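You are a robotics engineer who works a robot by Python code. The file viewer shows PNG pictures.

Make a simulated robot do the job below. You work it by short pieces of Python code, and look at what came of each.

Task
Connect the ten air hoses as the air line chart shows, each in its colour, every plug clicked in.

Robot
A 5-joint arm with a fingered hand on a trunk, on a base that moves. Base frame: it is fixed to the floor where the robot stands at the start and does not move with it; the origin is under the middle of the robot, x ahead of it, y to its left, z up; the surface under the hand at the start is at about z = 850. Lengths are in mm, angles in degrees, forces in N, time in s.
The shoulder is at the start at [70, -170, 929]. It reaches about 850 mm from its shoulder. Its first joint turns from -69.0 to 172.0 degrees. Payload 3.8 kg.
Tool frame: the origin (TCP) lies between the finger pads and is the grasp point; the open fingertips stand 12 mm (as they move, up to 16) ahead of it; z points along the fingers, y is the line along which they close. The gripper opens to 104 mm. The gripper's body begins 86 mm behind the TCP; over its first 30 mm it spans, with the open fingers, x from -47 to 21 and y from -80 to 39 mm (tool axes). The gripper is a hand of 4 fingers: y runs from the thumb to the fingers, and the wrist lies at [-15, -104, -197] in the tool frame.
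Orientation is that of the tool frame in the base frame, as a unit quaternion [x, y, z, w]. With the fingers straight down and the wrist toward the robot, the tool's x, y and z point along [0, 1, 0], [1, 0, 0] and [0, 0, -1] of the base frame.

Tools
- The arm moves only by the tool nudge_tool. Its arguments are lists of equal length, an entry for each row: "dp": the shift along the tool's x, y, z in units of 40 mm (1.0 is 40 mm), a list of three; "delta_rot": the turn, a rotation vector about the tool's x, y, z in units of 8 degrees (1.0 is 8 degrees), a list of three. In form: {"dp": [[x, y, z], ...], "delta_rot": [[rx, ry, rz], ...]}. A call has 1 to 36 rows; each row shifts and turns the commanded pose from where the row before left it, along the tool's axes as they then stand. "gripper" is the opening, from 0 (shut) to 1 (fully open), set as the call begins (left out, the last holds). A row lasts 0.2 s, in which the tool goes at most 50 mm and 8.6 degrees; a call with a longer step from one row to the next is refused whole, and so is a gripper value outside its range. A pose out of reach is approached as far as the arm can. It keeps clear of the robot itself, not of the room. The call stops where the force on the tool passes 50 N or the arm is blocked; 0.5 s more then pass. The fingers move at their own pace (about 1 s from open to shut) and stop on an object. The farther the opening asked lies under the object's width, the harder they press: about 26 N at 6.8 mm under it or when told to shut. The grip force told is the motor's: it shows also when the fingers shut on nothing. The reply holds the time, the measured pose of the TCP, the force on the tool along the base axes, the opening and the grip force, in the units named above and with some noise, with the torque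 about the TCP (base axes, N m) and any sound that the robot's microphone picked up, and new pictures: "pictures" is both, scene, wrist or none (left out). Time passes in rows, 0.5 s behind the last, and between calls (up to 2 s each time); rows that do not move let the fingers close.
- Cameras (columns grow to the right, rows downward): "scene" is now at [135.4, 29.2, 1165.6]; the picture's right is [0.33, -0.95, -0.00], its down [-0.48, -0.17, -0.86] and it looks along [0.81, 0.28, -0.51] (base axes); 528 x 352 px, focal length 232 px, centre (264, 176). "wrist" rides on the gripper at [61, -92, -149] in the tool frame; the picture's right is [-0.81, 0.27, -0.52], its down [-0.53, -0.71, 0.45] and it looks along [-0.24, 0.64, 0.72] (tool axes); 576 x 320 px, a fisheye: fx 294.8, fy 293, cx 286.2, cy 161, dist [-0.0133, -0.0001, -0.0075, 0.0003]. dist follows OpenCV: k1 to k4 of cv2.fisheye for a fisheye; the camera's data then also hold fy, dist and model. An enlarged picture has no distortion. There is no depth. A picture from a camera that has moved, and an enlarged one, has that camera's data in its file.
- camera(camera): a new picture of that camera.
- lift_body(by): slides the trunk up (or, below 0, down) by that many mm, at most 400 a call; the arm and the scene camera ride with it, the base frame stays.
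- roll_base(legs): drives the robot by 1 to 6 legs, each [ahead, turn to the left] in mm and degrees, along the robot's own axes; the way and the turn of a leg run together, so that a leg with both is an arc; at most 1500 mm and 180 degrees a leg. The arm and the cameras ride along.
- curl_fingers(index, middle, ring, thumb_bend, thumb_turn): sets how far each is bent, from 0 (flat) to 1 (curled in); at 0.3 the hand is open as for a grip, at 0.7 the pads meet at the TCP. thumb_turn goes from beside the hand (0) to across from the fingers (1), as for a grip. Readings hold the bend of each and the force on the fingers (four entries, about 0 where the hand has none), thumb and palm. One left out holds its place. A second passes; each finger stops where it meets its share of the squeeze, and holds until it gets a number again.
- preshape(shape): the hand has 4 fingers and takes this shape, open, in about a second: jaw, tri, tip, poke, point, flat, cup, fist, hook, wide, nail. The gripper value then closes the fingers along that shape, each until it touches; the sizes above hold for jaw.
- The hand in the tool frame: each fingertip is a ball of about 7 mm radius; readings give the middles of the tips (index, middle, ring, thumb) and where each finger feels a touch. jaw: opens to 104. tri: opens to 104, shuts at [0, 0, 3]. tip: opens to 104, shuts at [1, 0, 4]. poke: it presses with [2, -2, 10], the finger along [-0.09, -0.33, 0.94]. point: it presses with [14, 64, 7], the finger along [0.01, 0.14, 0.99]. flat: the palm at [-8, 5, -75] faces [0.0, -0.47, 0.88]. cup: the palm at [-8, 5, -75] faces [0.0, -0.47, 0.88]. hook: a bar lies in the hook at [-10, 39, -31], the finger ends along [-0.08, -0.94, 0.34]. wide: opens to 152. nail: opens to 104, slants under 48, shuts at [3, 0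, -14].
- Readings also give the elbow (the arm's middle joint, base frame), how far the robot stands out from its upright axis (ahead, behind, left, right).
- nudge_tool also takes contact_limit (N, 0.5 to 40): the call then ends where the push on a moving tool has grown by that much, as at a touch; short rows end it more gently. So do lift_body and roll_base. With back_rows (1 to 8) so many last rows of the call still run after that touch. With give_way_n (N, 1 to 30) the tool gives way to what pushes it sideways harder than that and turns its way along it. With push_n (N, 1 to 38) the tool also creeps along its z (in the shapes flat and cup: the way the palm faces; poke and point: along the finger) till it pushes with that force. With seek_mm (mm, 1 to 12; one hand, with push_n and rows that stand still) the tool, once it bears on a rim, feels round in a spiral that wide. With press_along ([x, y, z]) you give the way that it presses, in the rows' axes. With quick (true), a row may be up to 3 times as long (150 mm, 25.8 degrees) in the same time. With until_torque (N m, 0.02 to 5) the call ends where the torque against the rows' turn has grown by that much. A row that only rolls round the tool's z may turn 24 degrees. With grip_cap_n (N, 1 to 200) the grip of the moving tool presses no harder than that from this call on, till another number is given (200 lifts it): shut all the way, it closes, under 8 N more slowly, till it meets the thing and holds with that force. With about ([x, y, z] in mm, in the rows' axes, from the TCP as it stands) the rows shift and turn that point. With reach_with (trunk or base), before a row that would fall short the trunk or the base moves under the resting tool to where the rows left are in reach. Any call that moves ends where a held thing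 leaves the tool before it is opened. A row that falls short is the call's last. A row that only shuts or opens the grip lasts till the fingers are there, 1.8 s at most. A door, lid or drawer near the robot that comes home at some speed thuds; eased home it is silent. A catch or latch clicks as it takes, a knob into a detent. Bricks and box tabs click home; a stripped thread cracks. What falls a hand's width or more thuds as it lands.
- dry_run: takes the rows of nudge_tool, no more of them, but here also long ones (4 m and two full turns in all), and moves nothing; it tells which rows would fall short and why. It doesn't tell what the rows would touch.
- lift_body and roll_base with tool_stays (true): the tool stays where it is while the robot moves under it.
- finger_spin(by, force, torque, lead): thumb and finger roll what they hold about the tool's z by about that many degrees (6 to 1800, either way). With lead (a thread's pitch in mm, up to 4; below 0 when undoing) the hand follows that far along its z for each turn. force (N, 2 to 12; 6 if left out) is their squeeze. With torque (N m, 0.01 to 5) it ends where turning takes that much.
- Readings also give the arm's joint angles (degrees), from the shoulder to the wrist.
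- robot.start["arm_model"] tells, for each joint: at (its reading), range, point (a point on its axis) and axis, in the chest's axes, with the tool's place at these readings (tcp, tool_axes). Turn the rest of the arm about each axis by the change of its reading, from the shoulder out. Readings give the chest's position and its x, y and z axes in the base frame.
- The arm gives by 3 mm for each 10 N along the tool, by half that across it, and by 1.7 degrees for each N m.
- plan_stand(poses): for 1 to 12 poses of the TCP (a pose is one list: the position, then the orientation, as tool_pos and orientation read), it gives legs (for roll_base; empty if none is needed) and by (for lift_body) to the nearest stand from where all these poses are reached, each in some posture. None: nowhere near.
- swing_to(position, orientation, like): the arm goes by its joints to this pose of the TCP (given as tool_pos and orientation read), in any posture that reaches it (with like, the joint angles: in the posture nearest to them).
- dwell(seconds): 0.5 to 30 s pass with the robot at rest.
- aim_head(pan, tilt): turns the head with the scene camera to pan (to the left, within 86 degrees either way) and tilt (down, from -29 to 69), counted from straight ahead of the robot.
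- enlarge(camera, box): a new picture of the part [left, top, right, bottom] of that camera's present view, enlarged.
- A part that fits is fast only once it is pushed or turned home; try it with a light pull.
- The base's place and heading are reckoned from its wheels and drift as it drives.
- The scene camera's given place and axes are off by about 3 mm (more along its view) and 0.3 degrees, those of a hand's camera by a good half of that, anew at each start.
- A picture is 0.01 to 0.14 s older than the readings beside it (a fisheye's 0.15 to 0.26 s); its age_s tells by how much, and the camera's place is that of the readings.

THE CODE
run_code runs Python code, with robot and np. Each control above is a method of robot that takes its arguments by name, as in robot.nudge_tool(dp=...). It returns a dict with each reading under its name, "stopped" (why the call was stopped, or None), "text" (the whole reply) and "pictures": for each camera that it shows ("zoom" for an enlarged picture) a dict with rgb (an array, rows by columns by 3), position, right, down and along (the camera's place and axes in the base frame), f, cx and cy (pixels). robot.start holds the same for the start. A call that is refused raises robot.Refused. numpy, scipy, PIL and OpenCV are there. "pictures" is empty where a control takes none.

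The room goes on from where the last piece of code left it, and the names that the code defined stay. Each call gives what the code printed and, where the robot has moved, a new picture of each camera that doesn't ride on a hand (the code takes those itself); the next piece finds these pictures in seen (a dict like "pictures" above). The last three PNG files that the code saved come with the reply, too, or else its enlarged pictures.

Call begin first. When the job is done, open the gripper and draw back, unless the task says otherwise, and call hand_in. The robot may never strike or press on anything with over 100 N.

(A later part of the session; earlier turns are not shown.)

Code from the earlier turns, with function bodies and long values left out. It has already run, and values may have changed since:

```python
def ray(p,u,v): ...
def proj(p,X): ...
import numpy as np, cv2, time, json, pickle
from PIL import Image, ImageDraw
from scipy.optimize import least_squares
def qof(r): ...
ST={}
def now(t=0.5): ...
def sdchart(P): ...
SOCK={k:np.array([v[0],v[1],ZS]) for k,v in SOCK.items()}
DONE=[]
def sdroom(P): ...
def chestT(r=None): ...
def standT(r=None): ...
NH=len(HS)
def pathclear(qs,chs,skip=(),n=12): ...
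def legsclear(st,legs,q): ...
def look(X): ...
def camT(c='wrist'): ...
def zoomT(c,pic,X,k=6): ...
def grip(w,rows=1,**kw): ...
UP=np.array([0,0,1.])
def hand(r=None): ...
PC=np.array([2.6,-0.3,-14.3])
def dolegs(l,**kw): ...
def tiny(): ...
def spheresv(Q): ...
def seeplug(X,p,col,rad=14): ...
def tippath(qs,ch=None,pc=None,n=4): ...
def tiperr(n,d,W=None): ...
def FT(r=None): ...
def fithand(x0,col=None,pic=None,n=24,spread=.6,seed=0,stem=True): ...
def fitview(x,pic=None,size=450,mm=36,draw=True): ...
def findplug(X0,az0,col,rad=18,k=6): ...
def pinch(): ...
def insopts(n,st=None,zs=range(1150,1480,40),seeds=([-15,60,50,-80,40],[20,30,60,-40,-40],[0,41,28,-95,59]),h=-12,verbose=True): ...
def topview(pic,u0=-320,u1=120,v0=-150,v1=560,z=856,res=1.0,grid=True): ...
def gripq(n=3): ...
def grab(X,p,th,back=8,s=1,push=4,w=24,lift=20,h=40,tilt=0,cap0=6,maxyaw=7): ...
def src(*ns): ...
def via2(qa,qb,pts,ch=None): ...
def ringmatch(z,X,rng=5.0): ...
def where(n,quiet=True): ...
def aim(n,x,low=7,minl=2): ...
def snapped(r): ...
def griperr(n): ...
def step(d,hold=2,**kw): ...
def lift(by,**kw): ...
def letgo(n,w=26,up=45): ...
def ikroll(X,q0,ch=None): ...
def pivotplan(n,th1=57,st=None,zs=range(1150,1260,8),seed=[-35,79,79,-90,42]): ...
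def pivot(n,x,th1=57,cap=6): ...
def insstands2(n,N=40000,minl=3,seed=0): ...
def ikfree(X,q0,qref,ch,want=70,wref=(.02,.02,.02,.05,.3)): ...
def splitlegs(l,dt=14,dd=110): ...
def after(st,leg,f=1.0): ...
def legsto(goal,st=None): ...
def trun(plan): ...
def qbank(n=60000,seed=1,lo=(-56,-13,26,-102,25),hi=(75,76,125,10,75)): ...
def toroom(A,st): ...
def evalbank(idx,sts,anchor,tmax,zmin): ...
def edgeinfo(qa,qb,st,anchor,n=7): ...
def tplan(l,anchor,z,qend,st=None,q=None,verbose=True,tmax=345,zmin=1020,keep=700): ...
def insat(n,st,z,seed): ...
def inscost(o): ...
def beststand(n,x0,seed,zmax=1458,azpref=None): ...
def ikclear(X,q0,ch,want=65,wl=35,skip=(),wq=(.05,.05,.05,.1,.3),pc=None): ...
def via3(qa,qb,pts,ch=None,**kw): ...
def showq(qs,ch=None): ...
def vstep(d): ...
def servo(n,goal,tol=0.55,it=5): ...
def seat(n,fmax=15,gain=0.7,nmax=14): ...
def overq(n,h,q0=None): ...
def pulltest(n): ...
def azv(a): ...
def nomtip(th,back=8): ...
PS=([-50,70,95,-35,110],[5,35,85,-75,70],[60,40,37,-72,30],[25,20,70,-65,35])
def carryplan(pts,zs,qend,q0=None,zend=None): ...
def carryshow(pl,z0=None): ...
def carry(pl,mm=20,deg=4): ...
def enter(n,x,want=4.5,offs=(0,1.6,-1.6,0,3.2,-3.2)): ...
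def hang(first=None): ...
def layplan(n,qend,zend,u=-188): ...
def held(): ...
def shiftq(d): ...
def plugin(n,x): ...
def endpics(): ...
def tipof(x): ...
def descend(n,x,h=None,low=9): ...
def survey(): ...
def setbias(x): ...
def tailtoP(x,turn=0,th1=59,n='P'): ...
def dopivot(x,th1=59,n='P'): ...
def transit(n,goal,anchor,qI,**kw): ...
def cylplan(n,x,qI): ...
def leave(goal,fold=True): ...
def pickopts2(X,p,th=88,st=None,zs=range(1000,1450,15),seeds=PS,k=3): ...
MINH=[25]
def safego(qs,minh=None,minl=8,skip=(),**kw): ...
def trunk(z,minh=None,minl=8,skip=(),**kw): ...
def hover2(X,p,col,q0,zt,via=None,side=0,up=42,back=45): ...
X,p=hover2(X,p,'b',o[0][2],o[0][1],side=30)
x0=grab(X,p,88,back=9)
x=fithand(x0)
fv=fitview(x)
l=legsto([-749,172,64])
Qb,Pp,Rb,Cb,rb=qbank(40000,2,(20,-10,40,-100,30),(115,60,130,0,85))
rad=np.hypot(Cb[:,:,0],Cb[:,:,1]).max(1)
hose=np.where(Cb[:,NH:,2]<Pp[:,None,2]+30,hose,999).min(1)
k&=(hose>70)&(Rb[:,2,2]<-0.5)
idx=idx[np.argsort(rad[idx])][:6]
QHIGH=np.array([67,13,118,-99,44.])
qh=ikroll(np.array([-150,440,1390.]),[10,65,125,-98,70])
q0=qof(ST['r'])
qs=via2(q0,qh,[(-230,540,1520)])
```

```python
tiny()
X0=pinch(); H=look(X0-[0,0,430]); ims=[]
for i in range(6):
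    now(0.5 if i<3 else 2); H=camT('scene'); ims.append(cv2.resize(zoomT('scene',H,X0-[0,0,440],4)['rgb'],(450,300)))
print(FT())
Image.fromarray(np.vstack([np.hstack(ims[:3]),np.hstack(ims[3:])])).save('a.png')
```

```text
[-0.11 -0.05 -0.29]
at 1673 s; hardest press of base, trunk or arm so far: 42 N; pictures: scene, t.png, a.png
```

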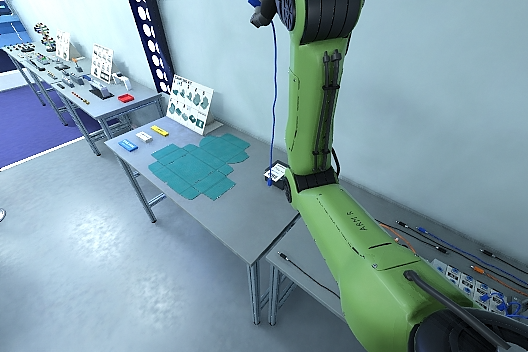

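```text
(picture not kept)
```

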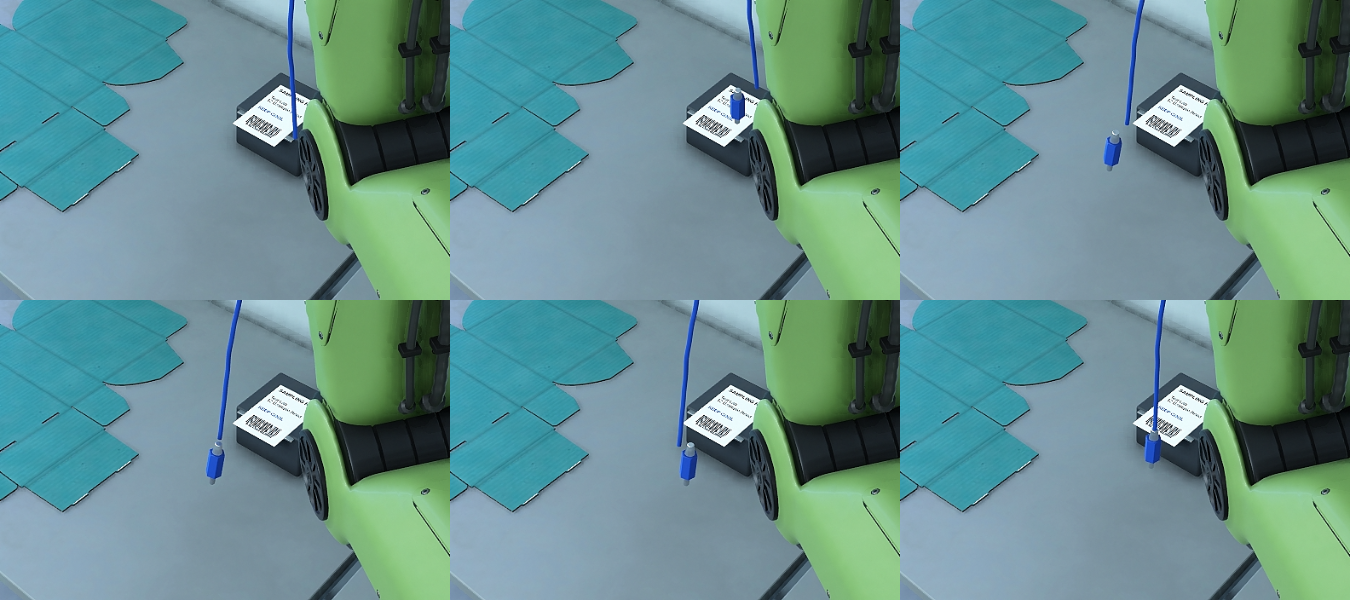

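```python
tiny()
lib='''
def hangtoP(x,th1=59):
    x=fithand(x); ST['tip']=tipof(x); qP,zP=pivotplan('P',th1)
    pl=carryplan([(-170,440,1280),(-188,340,1200),(-185,240,1130),(-160,160,1075),(-100,100,1040),(-40,65,1030)],[1478,1478,1470,1430,1380,1335],qP,zend=zP+95); carry(pl); return x
'''
open('lib73.py','w').write(lib); exec(lib)
safego(qs,mm=18,deg=4); held(); now(4)
x=hangtoP(x); x=dopivot(x); lift(50); now(1)
W=camT(); H=look([-130,250,860]); z=zoomT('scene',H,[-80,200,900],2.5)
Image.fromarray(np.hstack([cv2.resize(W['rgb'],(810,450)),cv2.resize(z['rgb'],(675,450))])).save('a.png')
o=insopts('A1',zs=range(1250,1440,10))
```

```text
inhand th=-90.7 yaw=-2.8 roll=-22 tip=[ 37.2  -3.3 -15.1] (+-0.0) score=0.44 axis-mid=[-0.  -0.2  0.6] grip at -8.6
pivot plan cost 0.81 z 1198 [-39.  83.  87. -93.  44.] [   8.   67.   61. -105.   32.] low [13. 22. 28. 27. 18. 14. 18. 22. 14.] hard 103
inhand th=-89.4 yaw=-2.2 roll=-22 tip=[ 37.2  -3.  -14.3] (+-0.0) score=0.42 axis-mid=[-0.  -0.3  0.6] grip at -8.6
fix [ 0.4 -1.4 -0.6] P:0.67/0.1 A1:0.67/0.1 A2:0.65/0.1 B1:0.62/0.1 B2:0.64/0.2 C2:0.63/0.4
inhand th=-89.3 yaw=-2.4 roll=-22 tip=[ 37.2  -3.2 -14.3] (+-0.0) score=0.40 axis-mid=[-0.  -0.4  0.5] grip at -8.6
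fix [ 3.4  0.1 -1. ] P:0.85/0.1 A1:0.81/0.1 OUT:0.82/0.2 B1:0.81/0.0 B2:0.52/3.5
over P [-0.1  0.4  9.3] lean [ 0.2 -0.1]
enter 0 [0.2 0.2 2.7] 1.1:0.1 2.6:1.6 3.8:3.5 5.7:3.0 at along -0.1 side -0.4
inhand th=-90.1 yaw=-3.5 roll=-23 tip=[ 37.   -3.7 -14.5] (+-0.1) score=0.36 axis-mid=[-0.  -0.1  1.3] grip at -8.3
pivot F [[-1.2, 1.3, 1.8], [-0.8, 0.1, 0.9], [-1.2, -0.8, 0.7]] out -1.3 []
inhand th=-69.0 yaw=-3.3 roll=30 tip=[34.8 -3.2 -1.9] (+-0.0) score=0.42 axis-mid=[-0.2 -0.1  0.4] grip at -8.9
(1.6, 11.8, 25.7)
cost 0.06 z 1290 [-27.  68.  76. -87.  47.] hard 124 low 25 az -46
cost 0.09 z 1280 [-20.  66.  73. -91.  43.] hard 127 low 25 az -52
cost 0.16 z 1270 [-16.  66.  70. -94.  41.] hard 127 low 25 az -57
at 1733 s; hardest press of base, trunk or arm so far: 42 N; pictures: scene, t.png, a.png
```

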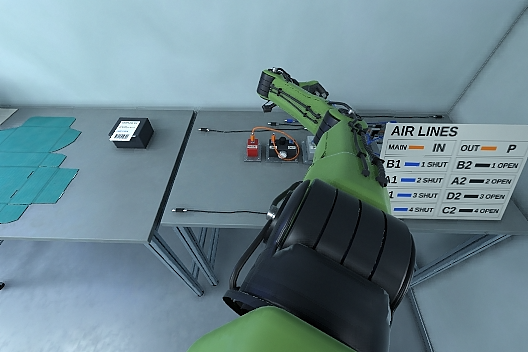

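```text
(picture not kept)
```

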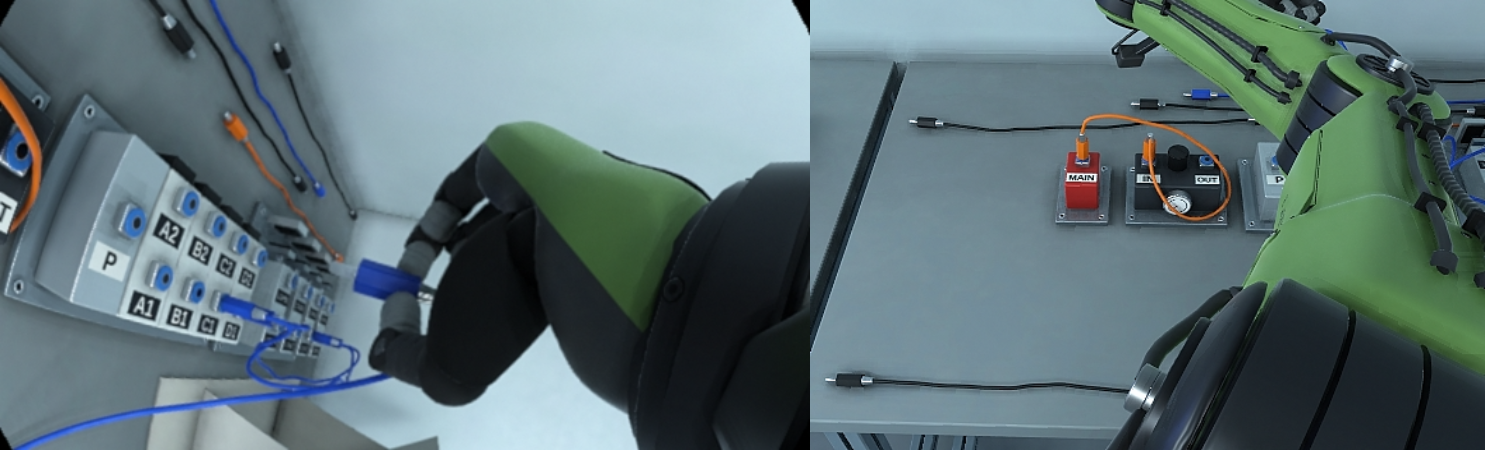

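```python
tiny()
hang(); x=fithand(x,n=12); ST['tip']=tipof(x); o=insopts('A1',zs=range(1250,1440,10),verbose=False); o=[a for a in o if a[5]<-50]; qD,zD=o[0][2],o[0][1]; print(qD.round(),zD)
pl=carryplan([(-175,440,1280),(-190,350,1200),(-192,260,1130),(-185,170,1075),(-150,95,1045),(-80,40,1035)],[1478,1478,1470,1440,1410,1385],qD,zend=zD+100); carryshow(pl)
carry(pl); now(); W=camT(); print(gripq(1)); H=look([-130,250,860]); z=zoomT('scene',H,[-100,200,900],2.5)
Image.fromarray(np.hstack([cv2.resize(W['rgb'],(810,450)),cv2.resize(z['rgb'],(675,450))])).save('a.png')
```

```text
inhand th=-68.8 yaw=-1.7 roll=-29 tip=[34.3 -2.5 -1.8] (+-0.0) score=0.45 axis-mid=[-0.1  0.2  0.3] grip at -8.2
[-17.  65.  70. -92.  40.] 1280
[  8.  47. 131. -94.  66.] 1478 [-175.  440. 1280.] x [-0.3  0.9  0.2] [252. 407. 338.]
[-10.  55. 134. -98.  61.] 1478 [-190.  350. 1200.] x [-0.3  0.9 -0.2] [225. 323. 338.]
[ -23.   59.  130. -101.   57.] 1470 [-192.  260. 1130.] x [-0.3  0.8 -0.5] [224. 262. 366.]
[ -34.   63.  126. -105.   53.] 1440 [-185.  170. 1074.] x [-0.3  0.6 -0.8] [222. 229. 340.]
[ -39.   67.  116. -106.   48.] 1410 [-149.   95. 1044.] x [-0.2  0.4 -0.9] [189. 187. 276.]
[ -31.   67.   95. -105.   44.] 1385 [ -79.   40. 1035.] x [-0.1  0.3 -1. ] [145. 151. 229.]
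[-17.  65.  70. -92.  40.] 1380 [   1.    0. 1032.] x [ 0.1  0.4 -0.9] [147. 114. 151.]
(0.5, 12.2, 26.4)
at 1767 s; hardest press of base, trunk or arm so far: 42 N; pictures: scene, t.png, a.png
```

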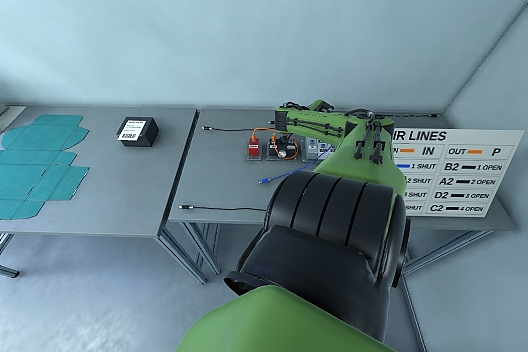

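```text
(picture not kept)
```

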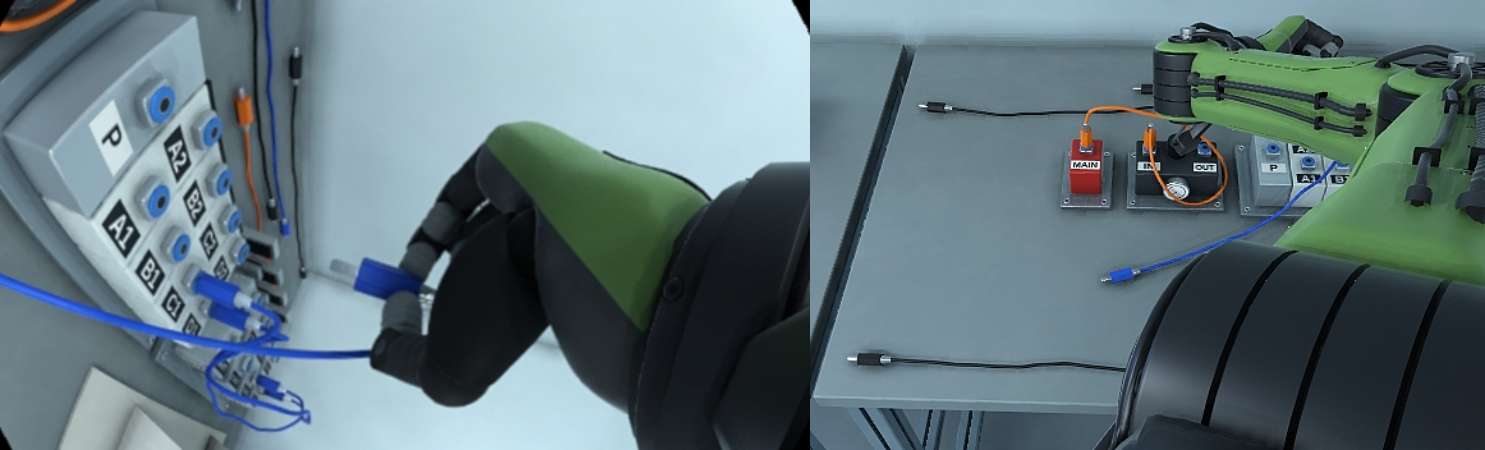

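```python
tiny()
x=aim('A1',x); setbias(x)
x=plugin('A1',x); letgo('A1',up=45); endpics(); print(pinch(),qof(ST['r']),standT())
```

```text
inhand th=-71.9 yaw=-3.1 roll=-27 tip=[35.3 -3.5 -4.1] (+-0.0) score=0.42 axis-mid=[-0.   0.3  0.1] grip at -8.5
fix [ 2.4 -1.   0.7] A1:0.62/0.1 P:0.61/0.1 B1:0.62/0.1 A2:0.61/0.1 B2:0.62/0.2 C2:0.61/0.4
inhand th=-72.6 yaw=-4.2 roll=-27 tip=[35.2 -4.1 -4.4] (+-0.0) score=0.43 axis-mid=[-0.1  0.3  0.3] grip at -8.4
fix [ 2.8 -0.1 -0.9] A1:0.69/0.0 P:0.68/0.1 B1:0.68/0.1 A2:0.70/0.0 B2:0.71/0.3
over A1 [-0.4  0.6 10.1] lean [ 1.2 -0.5]
enter 0 [-0.4 -0.3  2.5] 0.8:-0.0 3.0:1.4 3.4:3.2 5.4:3.6 at along -0.2 side -0.3
inhand th=-71.4 yaw=-5.1 roll=-26 tip=[34.4 -4.5 -4. ] (+-0.7) score=0.48 axis-mid=[-0.1  0.1  0.3] grip at -7.8
5.4:3.6(0.9,-0.2) 6.0:5.4(0.5,-0.1) 7.6:8.7(0.1,0.2) 9.1:10.2(0.4,1.0) ['heard: snap'] 11.9:8.9(-0.3,0.4) 13.2:10.6(0.0,0.0) 13.6:17.1(0.4,-0.3)
snap True [ 0.8 -2.1 17.1]
pull [15.6, 1.0, -4.9] depth 10.8 []
let go [-0.2  0.2 -0.2]  []
[ -0.09   1.61 976.75] [-35.6  72.   81.6 -85.3  51.4] [-748.78  170.51   63.89 1325.7 ]
at 1798 s; hardest press of base, trunk or arm so far: 42 N; pictures: scene, t.png, a.png
```

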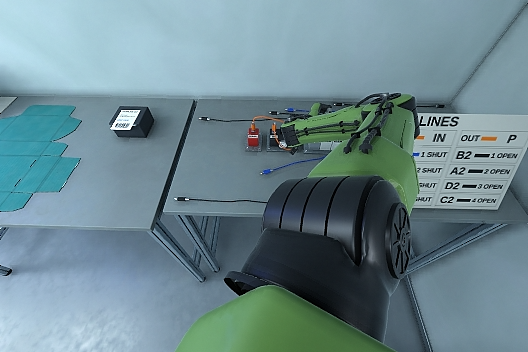

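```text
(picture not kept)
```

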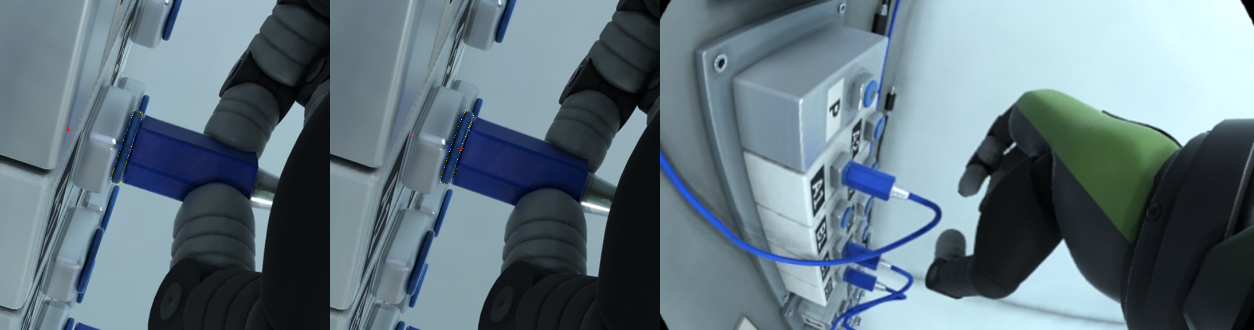

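```python
tiny()
lift(50,contact_limit=4); tv=survey()
X,p=seeplug(np.array([-158,232,856.1]),azv(115),'b',rad=25)
o=pickopts2(X,p,zs=range(1260,1450,15),seeds=PS[:2])
Image.fromarray(np.hstack([tv,cv2.resize(ST['pv'],(470,470))])).save('a.png')
```

```text
plug [-142.66  222.22  856.1 ] az 110.2 score 177 off [-0.21 -1.37  0.16]
cost 0.90 z 1320 [-57.  84. 102. -35. 122.] hard 164 {'th': 87.1, 'yaw': 0.3, 'tilt': 0.1}
cost 3.90 z 1335 [-50.  74.  99. -31. 111.] hard 151 {'th': 83.8, 'yaw': 0.9, 'tilt': 1.5}
cost 8.21 z 1350 [-45.  66.  96. -30. 103.] hard 150 {'th': 83.1, 'yaw': 0.6, 'tilt': 3.0}
at 1808 s; hardest press of base, trunk or arm so far: 42 N; pictures: scene, t.png, a.png
```

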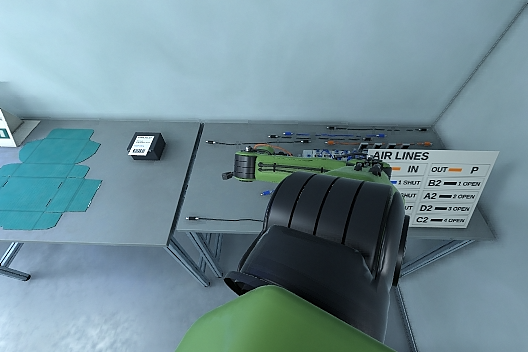

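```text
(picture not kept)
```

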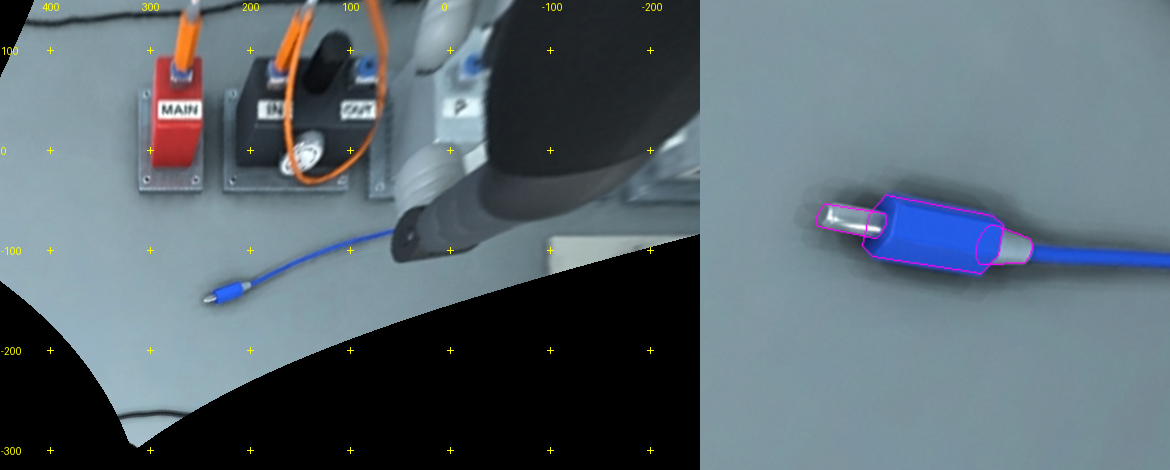

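```python
tiny()
lib='''
def bestturn(X,p,ts=(0,4,8,12,-4,-8),zs=range(1280,1450,20),seeds=None):
    st=standT(); L=[]
    for t in ts:
        o=pickopts2(X,p,st=np.r_[st[:2],st[2]+t,0],zs=zs,seeds=seeds or PS[:2],k=0)
        if o: L.append((o[0][0]+0.02*abs(t),t,o[0]))
    c,t,o=min(L,key=lambda a:a[0]); print('turn',t,'cost %.2f z %d'%o[:2],o[2].round(),o[4]); return t,o
def pick(X,p,col,o,side=0,back=9):
    ST['col']=col; X,p=hover2(X,p,col,o[2],o[1],side=side)
    x0=grab(X,p,88,back=back); now(1); g=gripq(); print(g); x=fithand(x0); ST['tip']=tipof(x)
    Image.fromarray(np.hstack([cv2.resize(ST['pv'],(450,450)),fitview(x)])).save('a.png')
    if g[0]>2.0 or g[2]<20: raise Exception('shallow grip')
    return X,p,x
'''
open('lib74.py','w').write(lib); exec(lib)
t,o=bestturn(X,p); dolegs([0,0,t]); o=pickopts2(X,p,zs=range(o[1]-20,o[1]+21,10),seeds=[o[2]],k=1)[0]
X,p,x=pick(X,p,'b',o)
x=tailtoP(x,-t); x=dopivot(x,57); now(2); x=fithand(x,n=12); ST['tip']=tipof(x)
Image.fromarray(np.hstack([cv2.resize(camT()['rgb'],(810,450)),fitview(x)])).save('a.png')
```

```text
turn 8 cost 0.01 z 1400 [-46.  59.  87. -29. 101.] {'th': 87.8, 'yaw': 0.0, 'tilt': 0.1}
legs [[0.0, 8.0]] stand [-749.4  172.5   71.9 1471.3] 
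cost 0.00 z 1400 [-46.  59.  87. -29. 101.] hard 179 {'th': 88.0, 'yaw': 0.0, 'tilt': 0.0}
plug [-142.46  226.28  856.1 ] az 109.7 score 180 off [0.62 0.69 1.17]
grab [87.8, -0.1, -0.1] down [ 0.6 -0.5  2. ] (0.8, 0.8) on table (2.4, 13.6, 25.9) lifted (0.9, 14.5, 26.0)
(1.0, 13.7, 25.9)
inhand th=-89.7 yaw=-3.0 roll=-25 tip=[ 36.4  -3.1 -13.8] (+-0.0) score=0.37 axis-mid=[-0.  -0.2  1. ] grip at -8.8
legs [[0.0, -8.0]] stand [-749.7  170.    64.  1478.8] 
inhand th=-88.5 yaw=-0.2 roll=-20 tip=[ 36.9  -2.4 -13.9] (+-0.0) score=0.43 axis-mid=[ 0.   0.3 -0.5] grip at -8.4
pivot plan cost 0.75 z 1198 [-37.  82.  87. -93.  42.] [  10.   67.   60. -104.   31.] low [15. 24. 28. 27. 19. 16. 20. 22. 15.] hard 104
inhand th=-87.9 yaw=-1.5 roll=-21 tip=[ 36.9  -2.7 -13.5] (+-0.0) score=0.43 axis-mid=[-0.1 -0.4  1.3] grip at -8.4
fix [2.  0.8 0.1] P:0.66/0.1 A2:0.63/0.1 B1:0.62/0.1 B2:0.59/0.4 D2:0.60/0.5
inhand th=-87.7 yaw=-1.5 roll=-21 tip=[ 36.9  -2.7 -13.4] (+-0.0) score=0.42 axis-mid=[-0.1 -0.4  1.3] grip at -8.4
fix [ 1.9 -1.  -1.3] P:0.84/0.1 OUT:0.81/0.1 B1:0.80/0.1 B2:0.55/3.2 D2:0.53/2.7
over P [ 0.4 -0.1  9.8] lean [ 0.2 -0.1]
enter 0 [ 0.3 -0.8  2.2] 0.9:2.5 1.7:6.4 at along 0.5 side -0.4
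inhand th=-85.4 yaw=-2.0 roll=-21 tip=[ 36.3  -2.8 -12. ] (+-0.1) score=0.41 axis-mid=[-0.1 -0.1  1.2] grip at -8.3
enter 1.6 [ 1.  -1.3  1.5] 0.7:3.4 1.6:7.8 at along 1.5 side -0.6
inhand th=-85.7 yaw=-2.5 roll=-21 tip=[ 36.2  -3.1 -12.1] (+-0.1) score=0.42 axis-mid=[-0.1 -0.1  1.2] grip at -8.3
enter -1.6 [-1.   0.3  3.7] 0.3:0.3 2.5:1.9 4.3:3.0 at along -1.4 side -0.1
inhand th=-83.7 yaw=-1.8 roll=-21 tip=[ 36.2  -2.7 -10.6] (+-0.0) score=0.42 axis-mid=[-0.1  0.1  1.1] grip at -7.9
pivot F [[-0.5, -0.5, -0.6], [0.1, -0.8, 0.6], [0.3, -0.6, 3.0]] out 0.0 []
inhand th=-61.9 yaw=0.8 roll=-21 tip=[32.5 -2.1 -0. ] (+-0.1) score=0.40 axis-mid=[ 0.4 -0.3 -0.7] grip at -7.4
(1.7, 14.1, 26.0)
inhand th=-62.1 yaw=-0.9 roll=-22 tip=[32.4 -3.   0.2] (+-0.2) score=0.39 axis-mid=[ 0.2 -0.3 -0.4] grip at -7.4
at 1875 s; hardest press of base, trunk or arm so far: 42 N; pictures: scene, t.png, a.png
```

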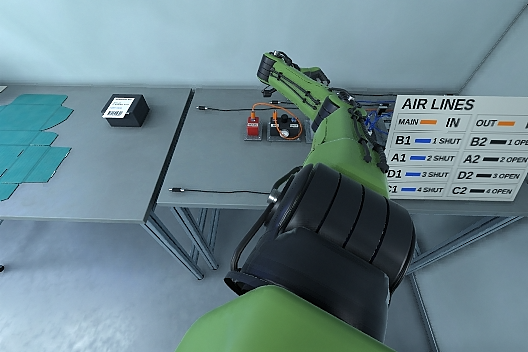

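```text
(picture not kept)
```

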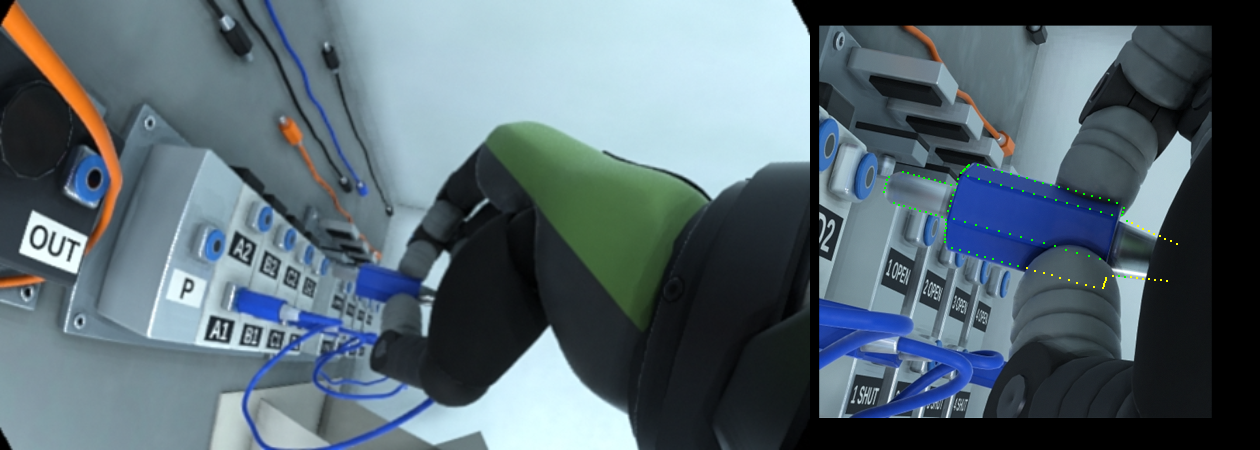

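```python
tiny()
lib='''
def camfix2(n,names=None,d0=None,W=None,rng=None,sig=None,quiet=False,nmax=6):
    W=W or camT(); o=W['position']; rng=rng or (9 if d0 is None else 5); sig=sig or (8 if d0 is None else 2.0); d0=np.zeros(3) if d0 is None else np.array(d0); ob=[]
    names=names or sorted([m for m in SOCK if m not in DONE],key=lambda m: np.linalg.norm(SOCK[m]-SOCK[n])+0.35*np.linalg.norm(SOCK[m]-o))[:nmax+3]
    if n not in names: names=[n]+list(names)
    for m in sorted(names,key=lambda m:m!=n):
        if len(ob)>=nmax: break
        s=SOCK[m]-d0; u,v=proj(W,s); D=s-o
        if not(14<u<562 and 14<v<306) or D@W['along']<20: continue
        if o[2]<900 and np.linalg.norm(D)>215: continue
        z=zoomT('wrist',W,s,float(np.clip(np.linalg.norm(D)/28,2,6))); r=ringmatch(z,s,rng)
        if r is None or r[1]<0.42: continue
        ob.append((m,ray(z,*r[0])[1],r[1]))
    if not ob: print('no rings'); return None
    while True:
        def f(d): return np.concatenate([np.cross(SOCK[m]-o-d,r_)/(0.12 if m==n else 0.3) for m,r_,s_ in ob]+[(d-d0)/sig])
        s=least_squares(f,d0,loss='cauchy'); res=[np.linalg.norm(np.cross(SOCK[m]-o-s.x,r_)) for m,r_,s_ in ob]
        if max(res)<0.9 or len(ob)<3: break
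        ob.pop(int(np.argmax(res)))
    ST['seen']=n in [a[0] for a in ob]; ST['W']=W; ST['nob']=len(ob)
    if not quiet: print('fix',s.x.round(1),' '.join(f'{a[0]}:{a[2]:.2f}/{b:.1f}' for a,b in zip(ob,res)))
    return s.x
'''
open('lib75.py','w').write(lib); exec(lib)
nomtip(68)
T=insstands2('2S',60000)
for t in T[:6]: print(t.round(1).tolist())
g,qI=beststand('2S',T[0,:4],T[0,4:9]); g2,qI2=beststand('2S',[-430,135,47,1450],[0,41,25,-92,59])
ST['tip']=tipof(x)
```

```text
[-541.3, -265.9, 67.4, 1306.9, -57.8, 72.6, 57.3, 93.6, -42.4, 46.3, 6.0, 31.5, 1.7, 127.4]
[-460.5, 133.2, 50.1, 1465.4, -3.0, 42.7, 24.0, -88.2, 61.0, 37.8, 6.7, 46.2, 1.9, -112.2]
[-416.5, 118.2, 39.7, 1442.6, 8.9, 41.9, 23.8, -104.5, 62.5, 41.9, 17.5, 44.6, 1.9, -133.9]
[-514.7, -248.0, 64.3, 1329.3, -58.8, 70.1, 63.6, 86.6, -43.9, 52.6, 3.2, 29.6, 2.2, 122.2]
[-540.5, -252.9, 72.5, 1328.4, -57.5, 64.4, 49.5, 97.0, -44.0, 35.1, 4.0, 41.1, 2.2, 123.8]
[-465.7, -33.2, 52.6, 1473.1, 9.8, 36.3, 25.4, -108.0, 68.4, 37.8, 21.7, 87.2, 2.3, -122.9]
2S stand [-499. -209.   66. 1320.] cost 1.65 [-65.  70.  60.  94. -50.] e 0.0 hard 58 low 6 arm 62 base 54 az 127
2S stand [-440.  117.   46. 1458.] cost 1.66 [  5.  42.  19. -94.  62.] e 0.0 hard 53 low 21 arm 69 base 53 az -124
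at 1875 s; hardest press of base, trunk or arm so far: 42 N; pictures: t.png
```

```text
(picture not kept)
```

```python
tiny()
lib='''
def cylplan(n,x,qI,h=50):
    trunk(1482); x=fithand(x,n=12); ST['tip']=tipof(x); st=standT(); L=[]
    for z in range(1390,1465,6): o2=insat(n,st,z,qI); L.append((inscost(o2),z,o2))
    c,z,o2=min(L,key=lambda a:a[0]); print('cost %.2f z %d'%(c,z),o2[0].round(),'e %.1f hard %.0f low %.0f arm %.0f base %.0f az %.0f'%o2[1:])
    qH=ikclear(SOCK[n]+[0,0,h],o2[0],chestT(),pc=ST['tip'][0],wl=15); q0=qof(ST['r']); rng=np.random.default_rng(0); best=None; ch=chestT()
    for i in range(400):
        qm=np.clip(q0+(qH-q0)*rng.uniform(.25,.55)+rng.normal(size=5)*[10,5,10,6,3],[-55,-10,20,-105,20],[60,75,130,0,80]); Q=np.vstack([q0+np.linspace(0,1,7)[:,None]*(qm-q0),qm+np.linspace(0,1,9)[1:,None]*(qH-qm)])
        P,R,C,r=spheresv(Q); Cw=toroom(C.reshape(-1,3),st); T=toroom(P+R@PC,st); hard=(np.minimum(sdchart(Cw),sdroom(Cw)).reshape(len(Q),-1)-r).min()
        c=(0.1*max(0,70-hard))**2+np.linalg.norm(np.diff(T,axis=0),axis=1).sum()/100+(0.05*max(0,T[-1,2]+3-T[:-2,2].min()))**2+(0.03*max(0,np.linalg.norm(T-SOCK[ST['anchor']]-37*UP,axis=1).max()-345))**2
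        if best is None or c<best[0]: best=(c,qm)
    qs=[best[1],qH]; showq(qs); print(tippath([q0]+qs,n=3),np.round(pathclear([q0]+qs,ch))); return x,qs,o2[0]
'''
open('lib76.py','w').write(lib); exec(lib)
ST['anchor']='A1'; transit('2S',g2,'A1',qI2)
x,qs,qI=cylplan('2S',x,qI2); ST['qback']=qof(ST['r'])
Image.fromarray(np.hstack([ST['mid'],cv2.resize(camT()['rgb'],(634,352))])).save('a.png')
```

```text
cost 9.9 bad [] hard 70 low 109 tether 292 last [104. 138. 229.] base 61 end [-441.  109.   45. 1474.]
stand [-649.   147.3  -13.5 1473.9] (2.7, 13.0, 26.1)
loc n=10/10 score=0.86 rot=1.57 shift=[ 3.69 21.33] res=0.7 MAIN IN OUT P A1 A2 B1 C1 D1 B2
cost 6.7 bad [] hard 62 low 137 tether 280 last [103. 140. 219.] base 53 end [-440.  117.   46. 1473.]
stand [-439.5  118.    48.4 1473.2] (0.1, 12.9, 25.4)
loc n=3/3 score=0.89 rot=-1.14 shift=[ 1.53 -7.84] res=0.6 MAIN IN OUT
[-439.5  118.7   47.2 1473.8] [-25.7  57.  119.3 -90.6  56. ] [ 138.   11. 1078.]
inhand th=-67.6 yaw=-1.4 roll=-26 tip=[33.6 -2.3 -1.4] (+-0.0) score=0.43 axis-mid=[-0.3  0.2  0.7] grip at -8.5
cost 1.95 z 1462 [  7.  42.  15. -91.  61.] e 0.0 hard 62 low 22 arm 72 base 52 az -123
[ -11.   48.   65. -105.   61.] [ 105. -223. 1007.] x [ 0.42  0.31 -0.85] z [-0.6  -0.61 -0.52] hard 77 low 100
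[   9.   45.   14. -101.   60.] [   1. -284.  994.] x [ 0.33 -0.04 -0.94] z [-0.93 -0.2  -0.32] hard 93 low 54
[[160, -76, 1052], [147, -158, 1026], [105, -223, 1007], [85, -257, 999], [49, -279, 994], [1, -284, 994]] [ 76.  54. 118.]
at 1929 s; hardest press of base, trunk or arm so far: 42 N; pictures: scene, t.png, a.png
```

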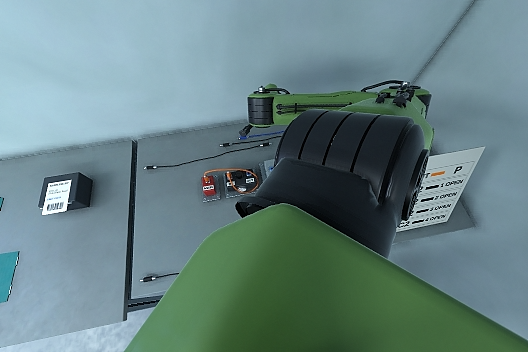

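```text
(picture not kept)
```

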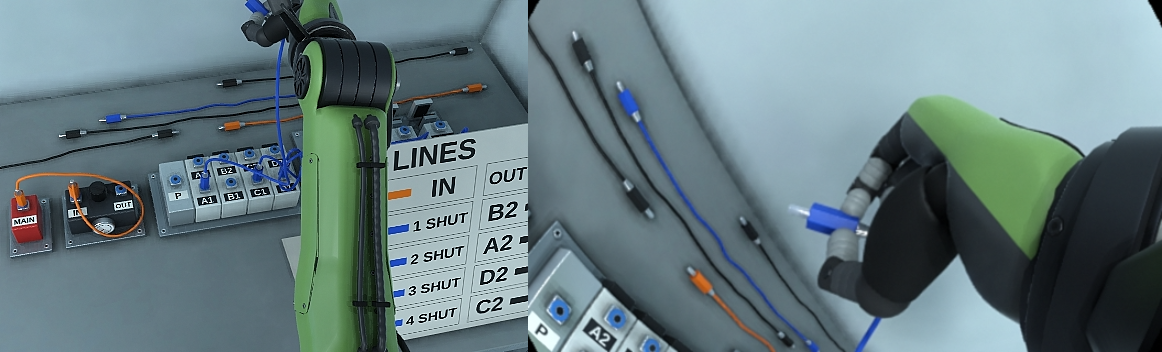

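```python
tiny()
safego(qs,mm=15,deg=3); now(); held(); print(FT())
x=fithand(x,n=16); ST['tip']=tipof(x); ST['d']=camfix2('2S'); print(tiperr('2S',ST['d'],ST['W']))
H=look([0,-60,930]); z=zoomT('scene',H,[0,-40,930],3)
Image.fromarray(np.hstack([cv2.resize(ST['W']['rgb'],(900,500)),cv2.resize(z['rgb'],(750,500))])).save('a.png')
```

```text
[ 0.01  0.02 -0.11]
inhand th=-67.6 yaw=-1.2 roll=-29 tip=[33.7 -1.9 -1.5] (+-0.0) score=0.39 axis-mid=[-0.2  0.4  0.5] grip at -8.5
fix [ 3.  -1.2 -0. ] 2S:0.65/0.0 2O:0.57/0.1 1S:0.65/0.1 1O:0.65/0.2 3O:0.67/0.1 4O:0.66/0.0
(array([ 2.42, -3.74, 50.5 ]), array([-0.05, -0.09, -1.  ]))
at 1938 s; hardest press of base, trunk or arm so far: 42 N; pictures: scene, t.png, a.png
```

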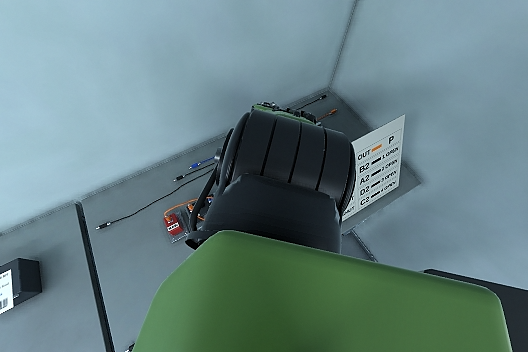

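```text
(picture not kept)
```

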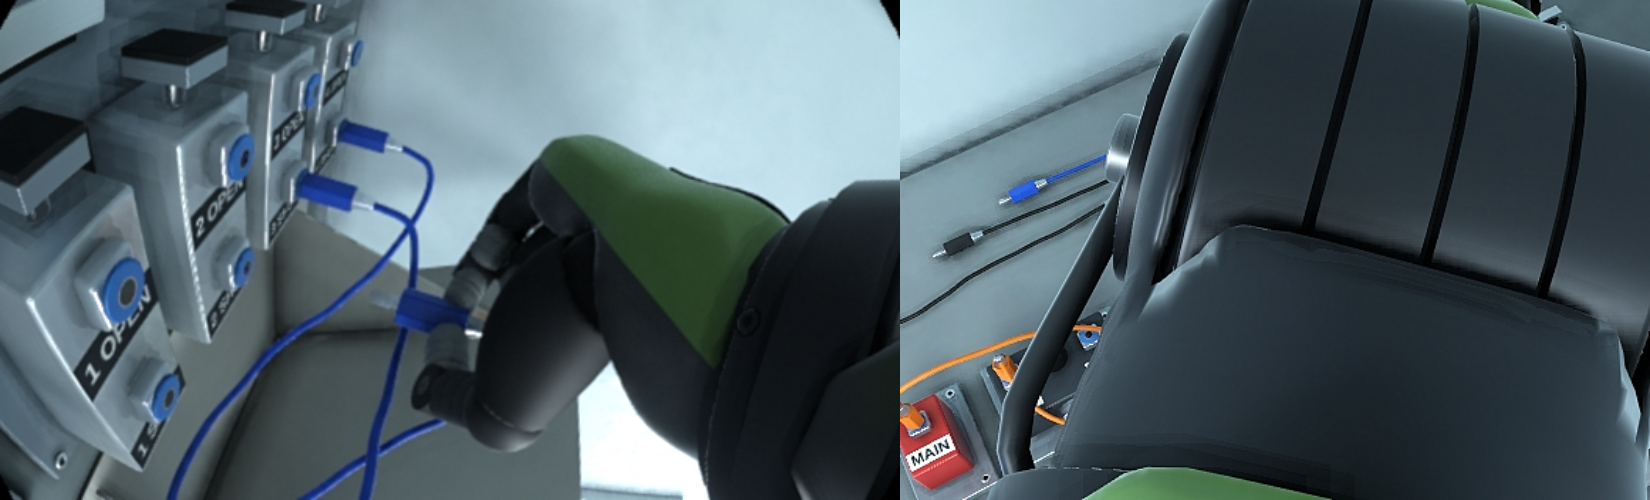

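```python
tiny()
x=descend('2S',x); setbias(x)
x=plugin('2S',x); letgo('2S',up=min(45,1482-standT()[3])); endpics(); print(pinch(),qof(ST['r']),standT())
```

```text
Traceback (most recent call last):
  File "code212", line 2, in <module>
    x=descend('2S',x); setbias(x)
AssertionError: 10.183379109961747
at 1938 s; hardest press of base, trunk or arm so far: 42 N; pictures: t.png
```

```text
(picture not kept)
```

```python
tiny()
where('2S')
for h in (20,16,12,9):
    try: q=overq('2S',h,qI); showq([q]); break
    except AssertionError as er: print(h,er)
print(tippath([qof(ST['r']),q],pc=ST['tip'][0]))
safego(q,mm=8,deg=2,minl=3); now(); x=fithand(x,n=10,spread=.3); ST['tip']=tipof(x); print(where('2S',False)); setbias(x)
```

```text
[ 12.  44.   6. -90.  60.] [  -4. -284.  962.] x [ 0.38  0.06 -0.92] z [-0.9  -0.21 -0.38] hard 97 low 30
[[-3, -287, 952], [-3, -286, 944], [-4, -285, 936], [-4, -283, 929]]
inhand th=-67.6 yaw=-3.6 roll=-29 tip=[33.  -3.3 -1.5] (+-0.0) score=0.38 axis-mid=[-0.5  0.7  1.3] grip at -8.2
fix [ 3.2 -0.9 -0.5] 2S:0.70/0.0 2O:0.66/0.1 1S:0.68/0.2 1O:0.66/0.3 3O:0.66/0.2
[-1.01  3.13 19.74]
at 1940 s; hardest press of base, trunk or arm so far: 42 N; pictures: scene, t.png
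```

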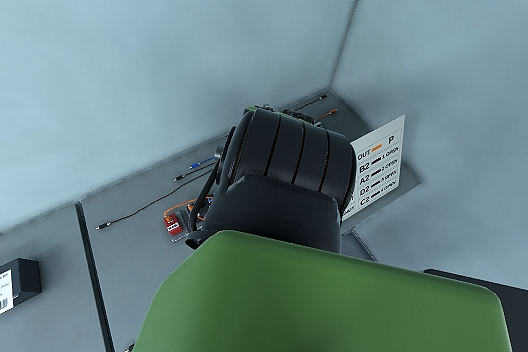

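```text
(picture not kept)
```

```python
tiny()
q=overq('2S',7,qI); showq([q]); safego(q,mm=6,deg=2,minl=3); now(); x=fithand(x,n=10,spread=.3); ST['tip']=tipof(x); print(where('2S',False))
x=plugin('2S',x); letgo('2S',up=min(45,1482-standT()[3])); endpics(); print(pinch(),qof(ST['r']),standT())
```

```text
[  4.  42.  19. -94.  63.] [  -2. -284.  950.] x [ 0.38  0.06 -0.92] z [-0.87 -0.3  -0.38] hard 67 low 29
inhand th=-66.3 yaw=-5.0 roll=29 tip=[32.9 -4.  -0.9] (+-0.0) score=0.37 axis-mid=[-0.1  0.9  0.3] grip at -8.2
fix [ 3.3 -2.3 -0.3] 2S:0.67/0.0 2O:0.60/0.1 1S:0.66/0.1 1O:0.60/0.2 3O:0.63/0.2
[ 0.27 -0.25  7.46]
enter 0 [0.7 0.8 3.3] -0.2:4.5 at along -0.7 side -0.6
inhand th=-68.1 yaw=-1.7 roll=-28 tip=[33.6 -2.  -1.5] (+-0.0) score=0.39 axis-mid=[-0.5  0.1  1.3] grip at -8.4
enter 1.6 [-0.4 -0.2  2.5] -0.1:2.4 0.5:7.0 at along 0.6 side -0.8
inhand th=-68.1 yaw=-1.6 roll=-28 tip=[33.7 -2.1 -1.8] (+-0.0) score=0.39 axis-mid=[-0.4  0.5  1. ] grip at -8.3
enter -1.6 [2.  2.5 2.6] 1.1:-0.3 2.9:2.7 4.4:2.4 at along -2.7 side 0.3
inhand th=-65.4 yaw=-1.0 roll=-27 tip=[33.1 -1.8 -0.8] (+-0.2) score=0.44 axis-mid=[-0.2  0.5  0.6] grip at -8.3
4.4:2.4(1.3,3.2) 6.0:4.9(0.8,2.1) 7.0:8.2(0.4,1.5) 8.6:11.4(0.1,-0.0) 10.4:8.3(0.3,0.5) ['heard: snap'] 12.7:10.4(0.1,0.1) 12.9:14.7(0.2,0.1)
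snap True [-0.   1.4 14.7]
pull [14.0, -3.8] depth 10.4 []
let go [ 0.1  0.1 -0.2]  []
[  -4.54 -284.53  946.02] [  3.3  41.3  19.9 -93.5  63.5] [-440.1   118.45   47.19 1482.3 ]
at 1973 s; hardest press of base, trunk or arm so far: 42 N; pictures: scene, t.png, a.png
```

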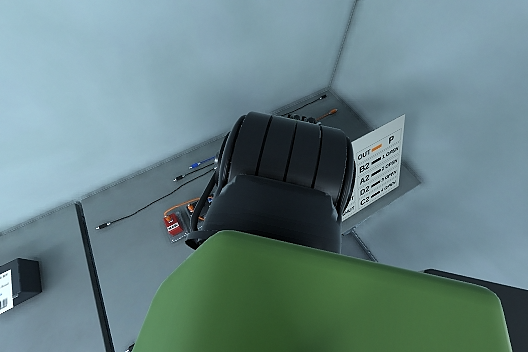

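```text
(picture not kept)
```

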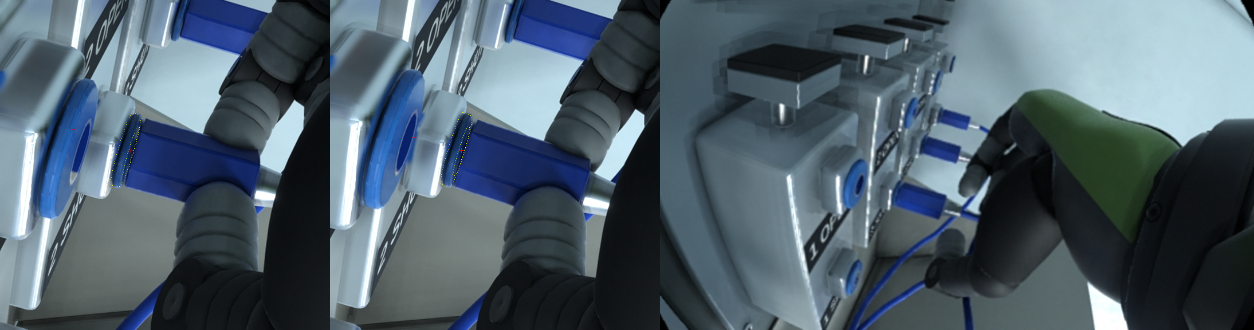

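```python
tiny()
print(tippath([qof(ST['r']),qs[1]]))
safego(qs[1],mm=8,deg=2,minl=-3,contact_limit=5); now(); print(FT())
safego([qs[0],ST['qback']],mm=15,deg=3,minl=3); now(); print(FT())
W=camT(); tv=topview(W,100,300,-120,260,res=0.5)
Image.fromarray(np.hstack([cv2.resize(W['rgb'],(720,400)),tv])).save('a.png')
```

```text
[[-3, -285, 959], [0, -286, 971], [1, -285, 984], [2, -285, 996]]
[ 0.14 -0.12 -0.03]
[-0.34 -0.1  -0.23]
at 1984 s; hardest press of base, trunk or arm so far: 42 N; pictures: scene, t.png, a.png
```

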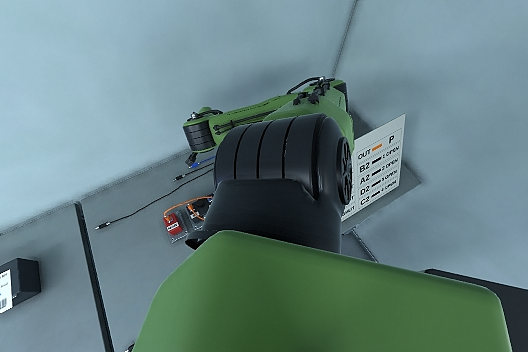

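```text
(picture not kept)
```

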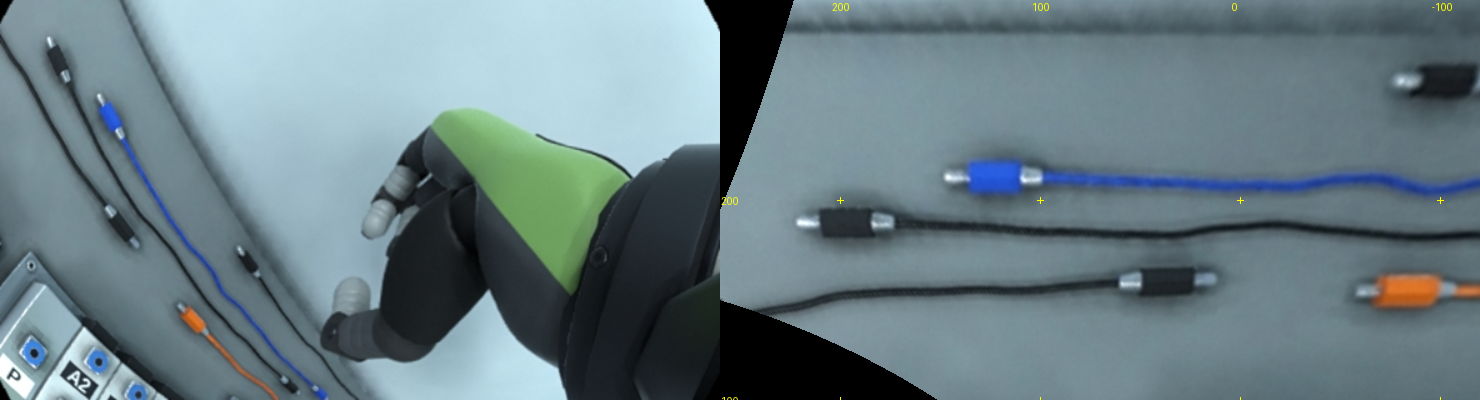

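```python
tiny()
X,p=np.array([212,122,856.1]),azv(90)
leave([-560,133,20])
X,p,sc=findplug([212,122,856],90,'b')
o=pickopts2(X,p,seeds=[[45,10,51,-60,15],[25,20,70,-65,35]])
X,p=hover2(X,p,'b',o[0][2],o[0][1],side=10)
Image.fromarray(np.hstack([cv2.resize(ST['mid'],(675,450)),cv2.resize(camT()['rgb'],(810,450))])).save('a.png')
```

```text
legs [[0.0, -55.0], [-60.0, 0.0]] stand [-495.7  126.7   -7.9 1483.2] 
legs [[-60.0, 0.0], [0.0, 27.0]] stand [-561.   133.    21.1 1483. ] 
[-558.5  133.9   20.3 1482.1]
head sees [213.8 125.4] az 89 score 35
cost 0.05 z 1255 [ 46.  11.  49. -59.  17.] hard 28 {'th': 87.4, 'yaw': 0.2, 'tilt': -0.0}
cost 0.06 z 1240 [ 46.  11.  52. -62.  16.] hard 28 {'th': 87.6, 'yaw': 0.1, 'tilt': -0.0}
cost 0.08 z 1270 [ 46.  10.  46. -56.  17.] hard 28 {'th': 87.3, 'yaw': 0.2, 'tilt': -0.0}
plug [210.85 123.26 856.1 ] az 89.7 score 178 off [-1.04 -0.8   1.09]
at 2007 s; hardest press of base, trunk or arm so far: 42 N; pictures: scene, t.png, a.png
```

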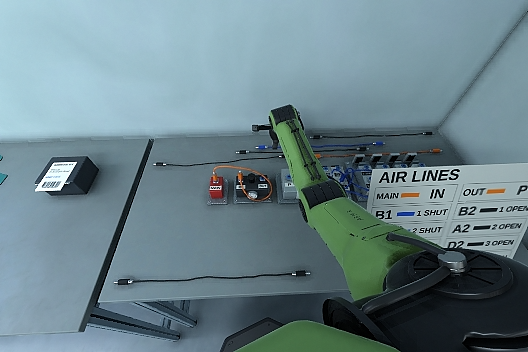

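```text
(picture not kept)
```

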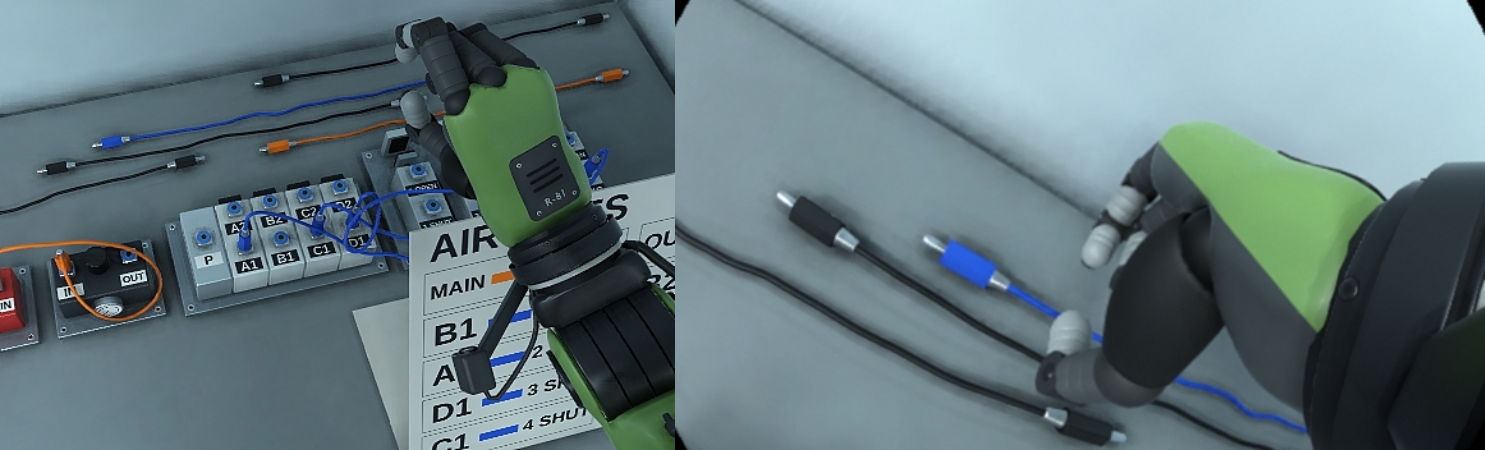

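```python
tiny()
MINH[0]=15; grip(21,3,grip_cap_n=200)
x0=grab(X,p,88,back=9,w=21); now(1); print(gripq(),FT()); hand()
x=fithand(x0); ST['tip']=tipof(x)
Image.fromarray(np.hstack([fitview(x),cv2.resize(camT()['rgb'],(810,450))])).save('a.png')
```

```text
grab [87.7, 0.0, -0.3] down [0.8 1.1 2.8] (0.0, 0.0) on table (1.4, 14.4, 5.2) lifted (4.9, 12.5, 23.4)
(5.0, 12.5, 26.3) [-0.18 -0.08  0.27]
w 5.0 ff 26.3 [23.5, 0.0, 0.1, 0.0, 24.4, 0.0] tips [3.7, 8.7, -13.5] [3.2, -13.2, -15.1] touch [[2.1, 4.7, -9.1], None, None, [3.2, -8.0, -9.9]] F [-0.18, -0.09, 0.27] 
inhand th=-77.1 yaw=3.0 roll=-15 tip=[36.7 -0.  -6.2] (+-1.2) score=0.18 axis-mid=[-0.1  0.4  0.4] grip at -9.3
at 2021 s; hardest press of base, trunk or arm so far: 42 N; pictures: scene, t.png, a.png
```

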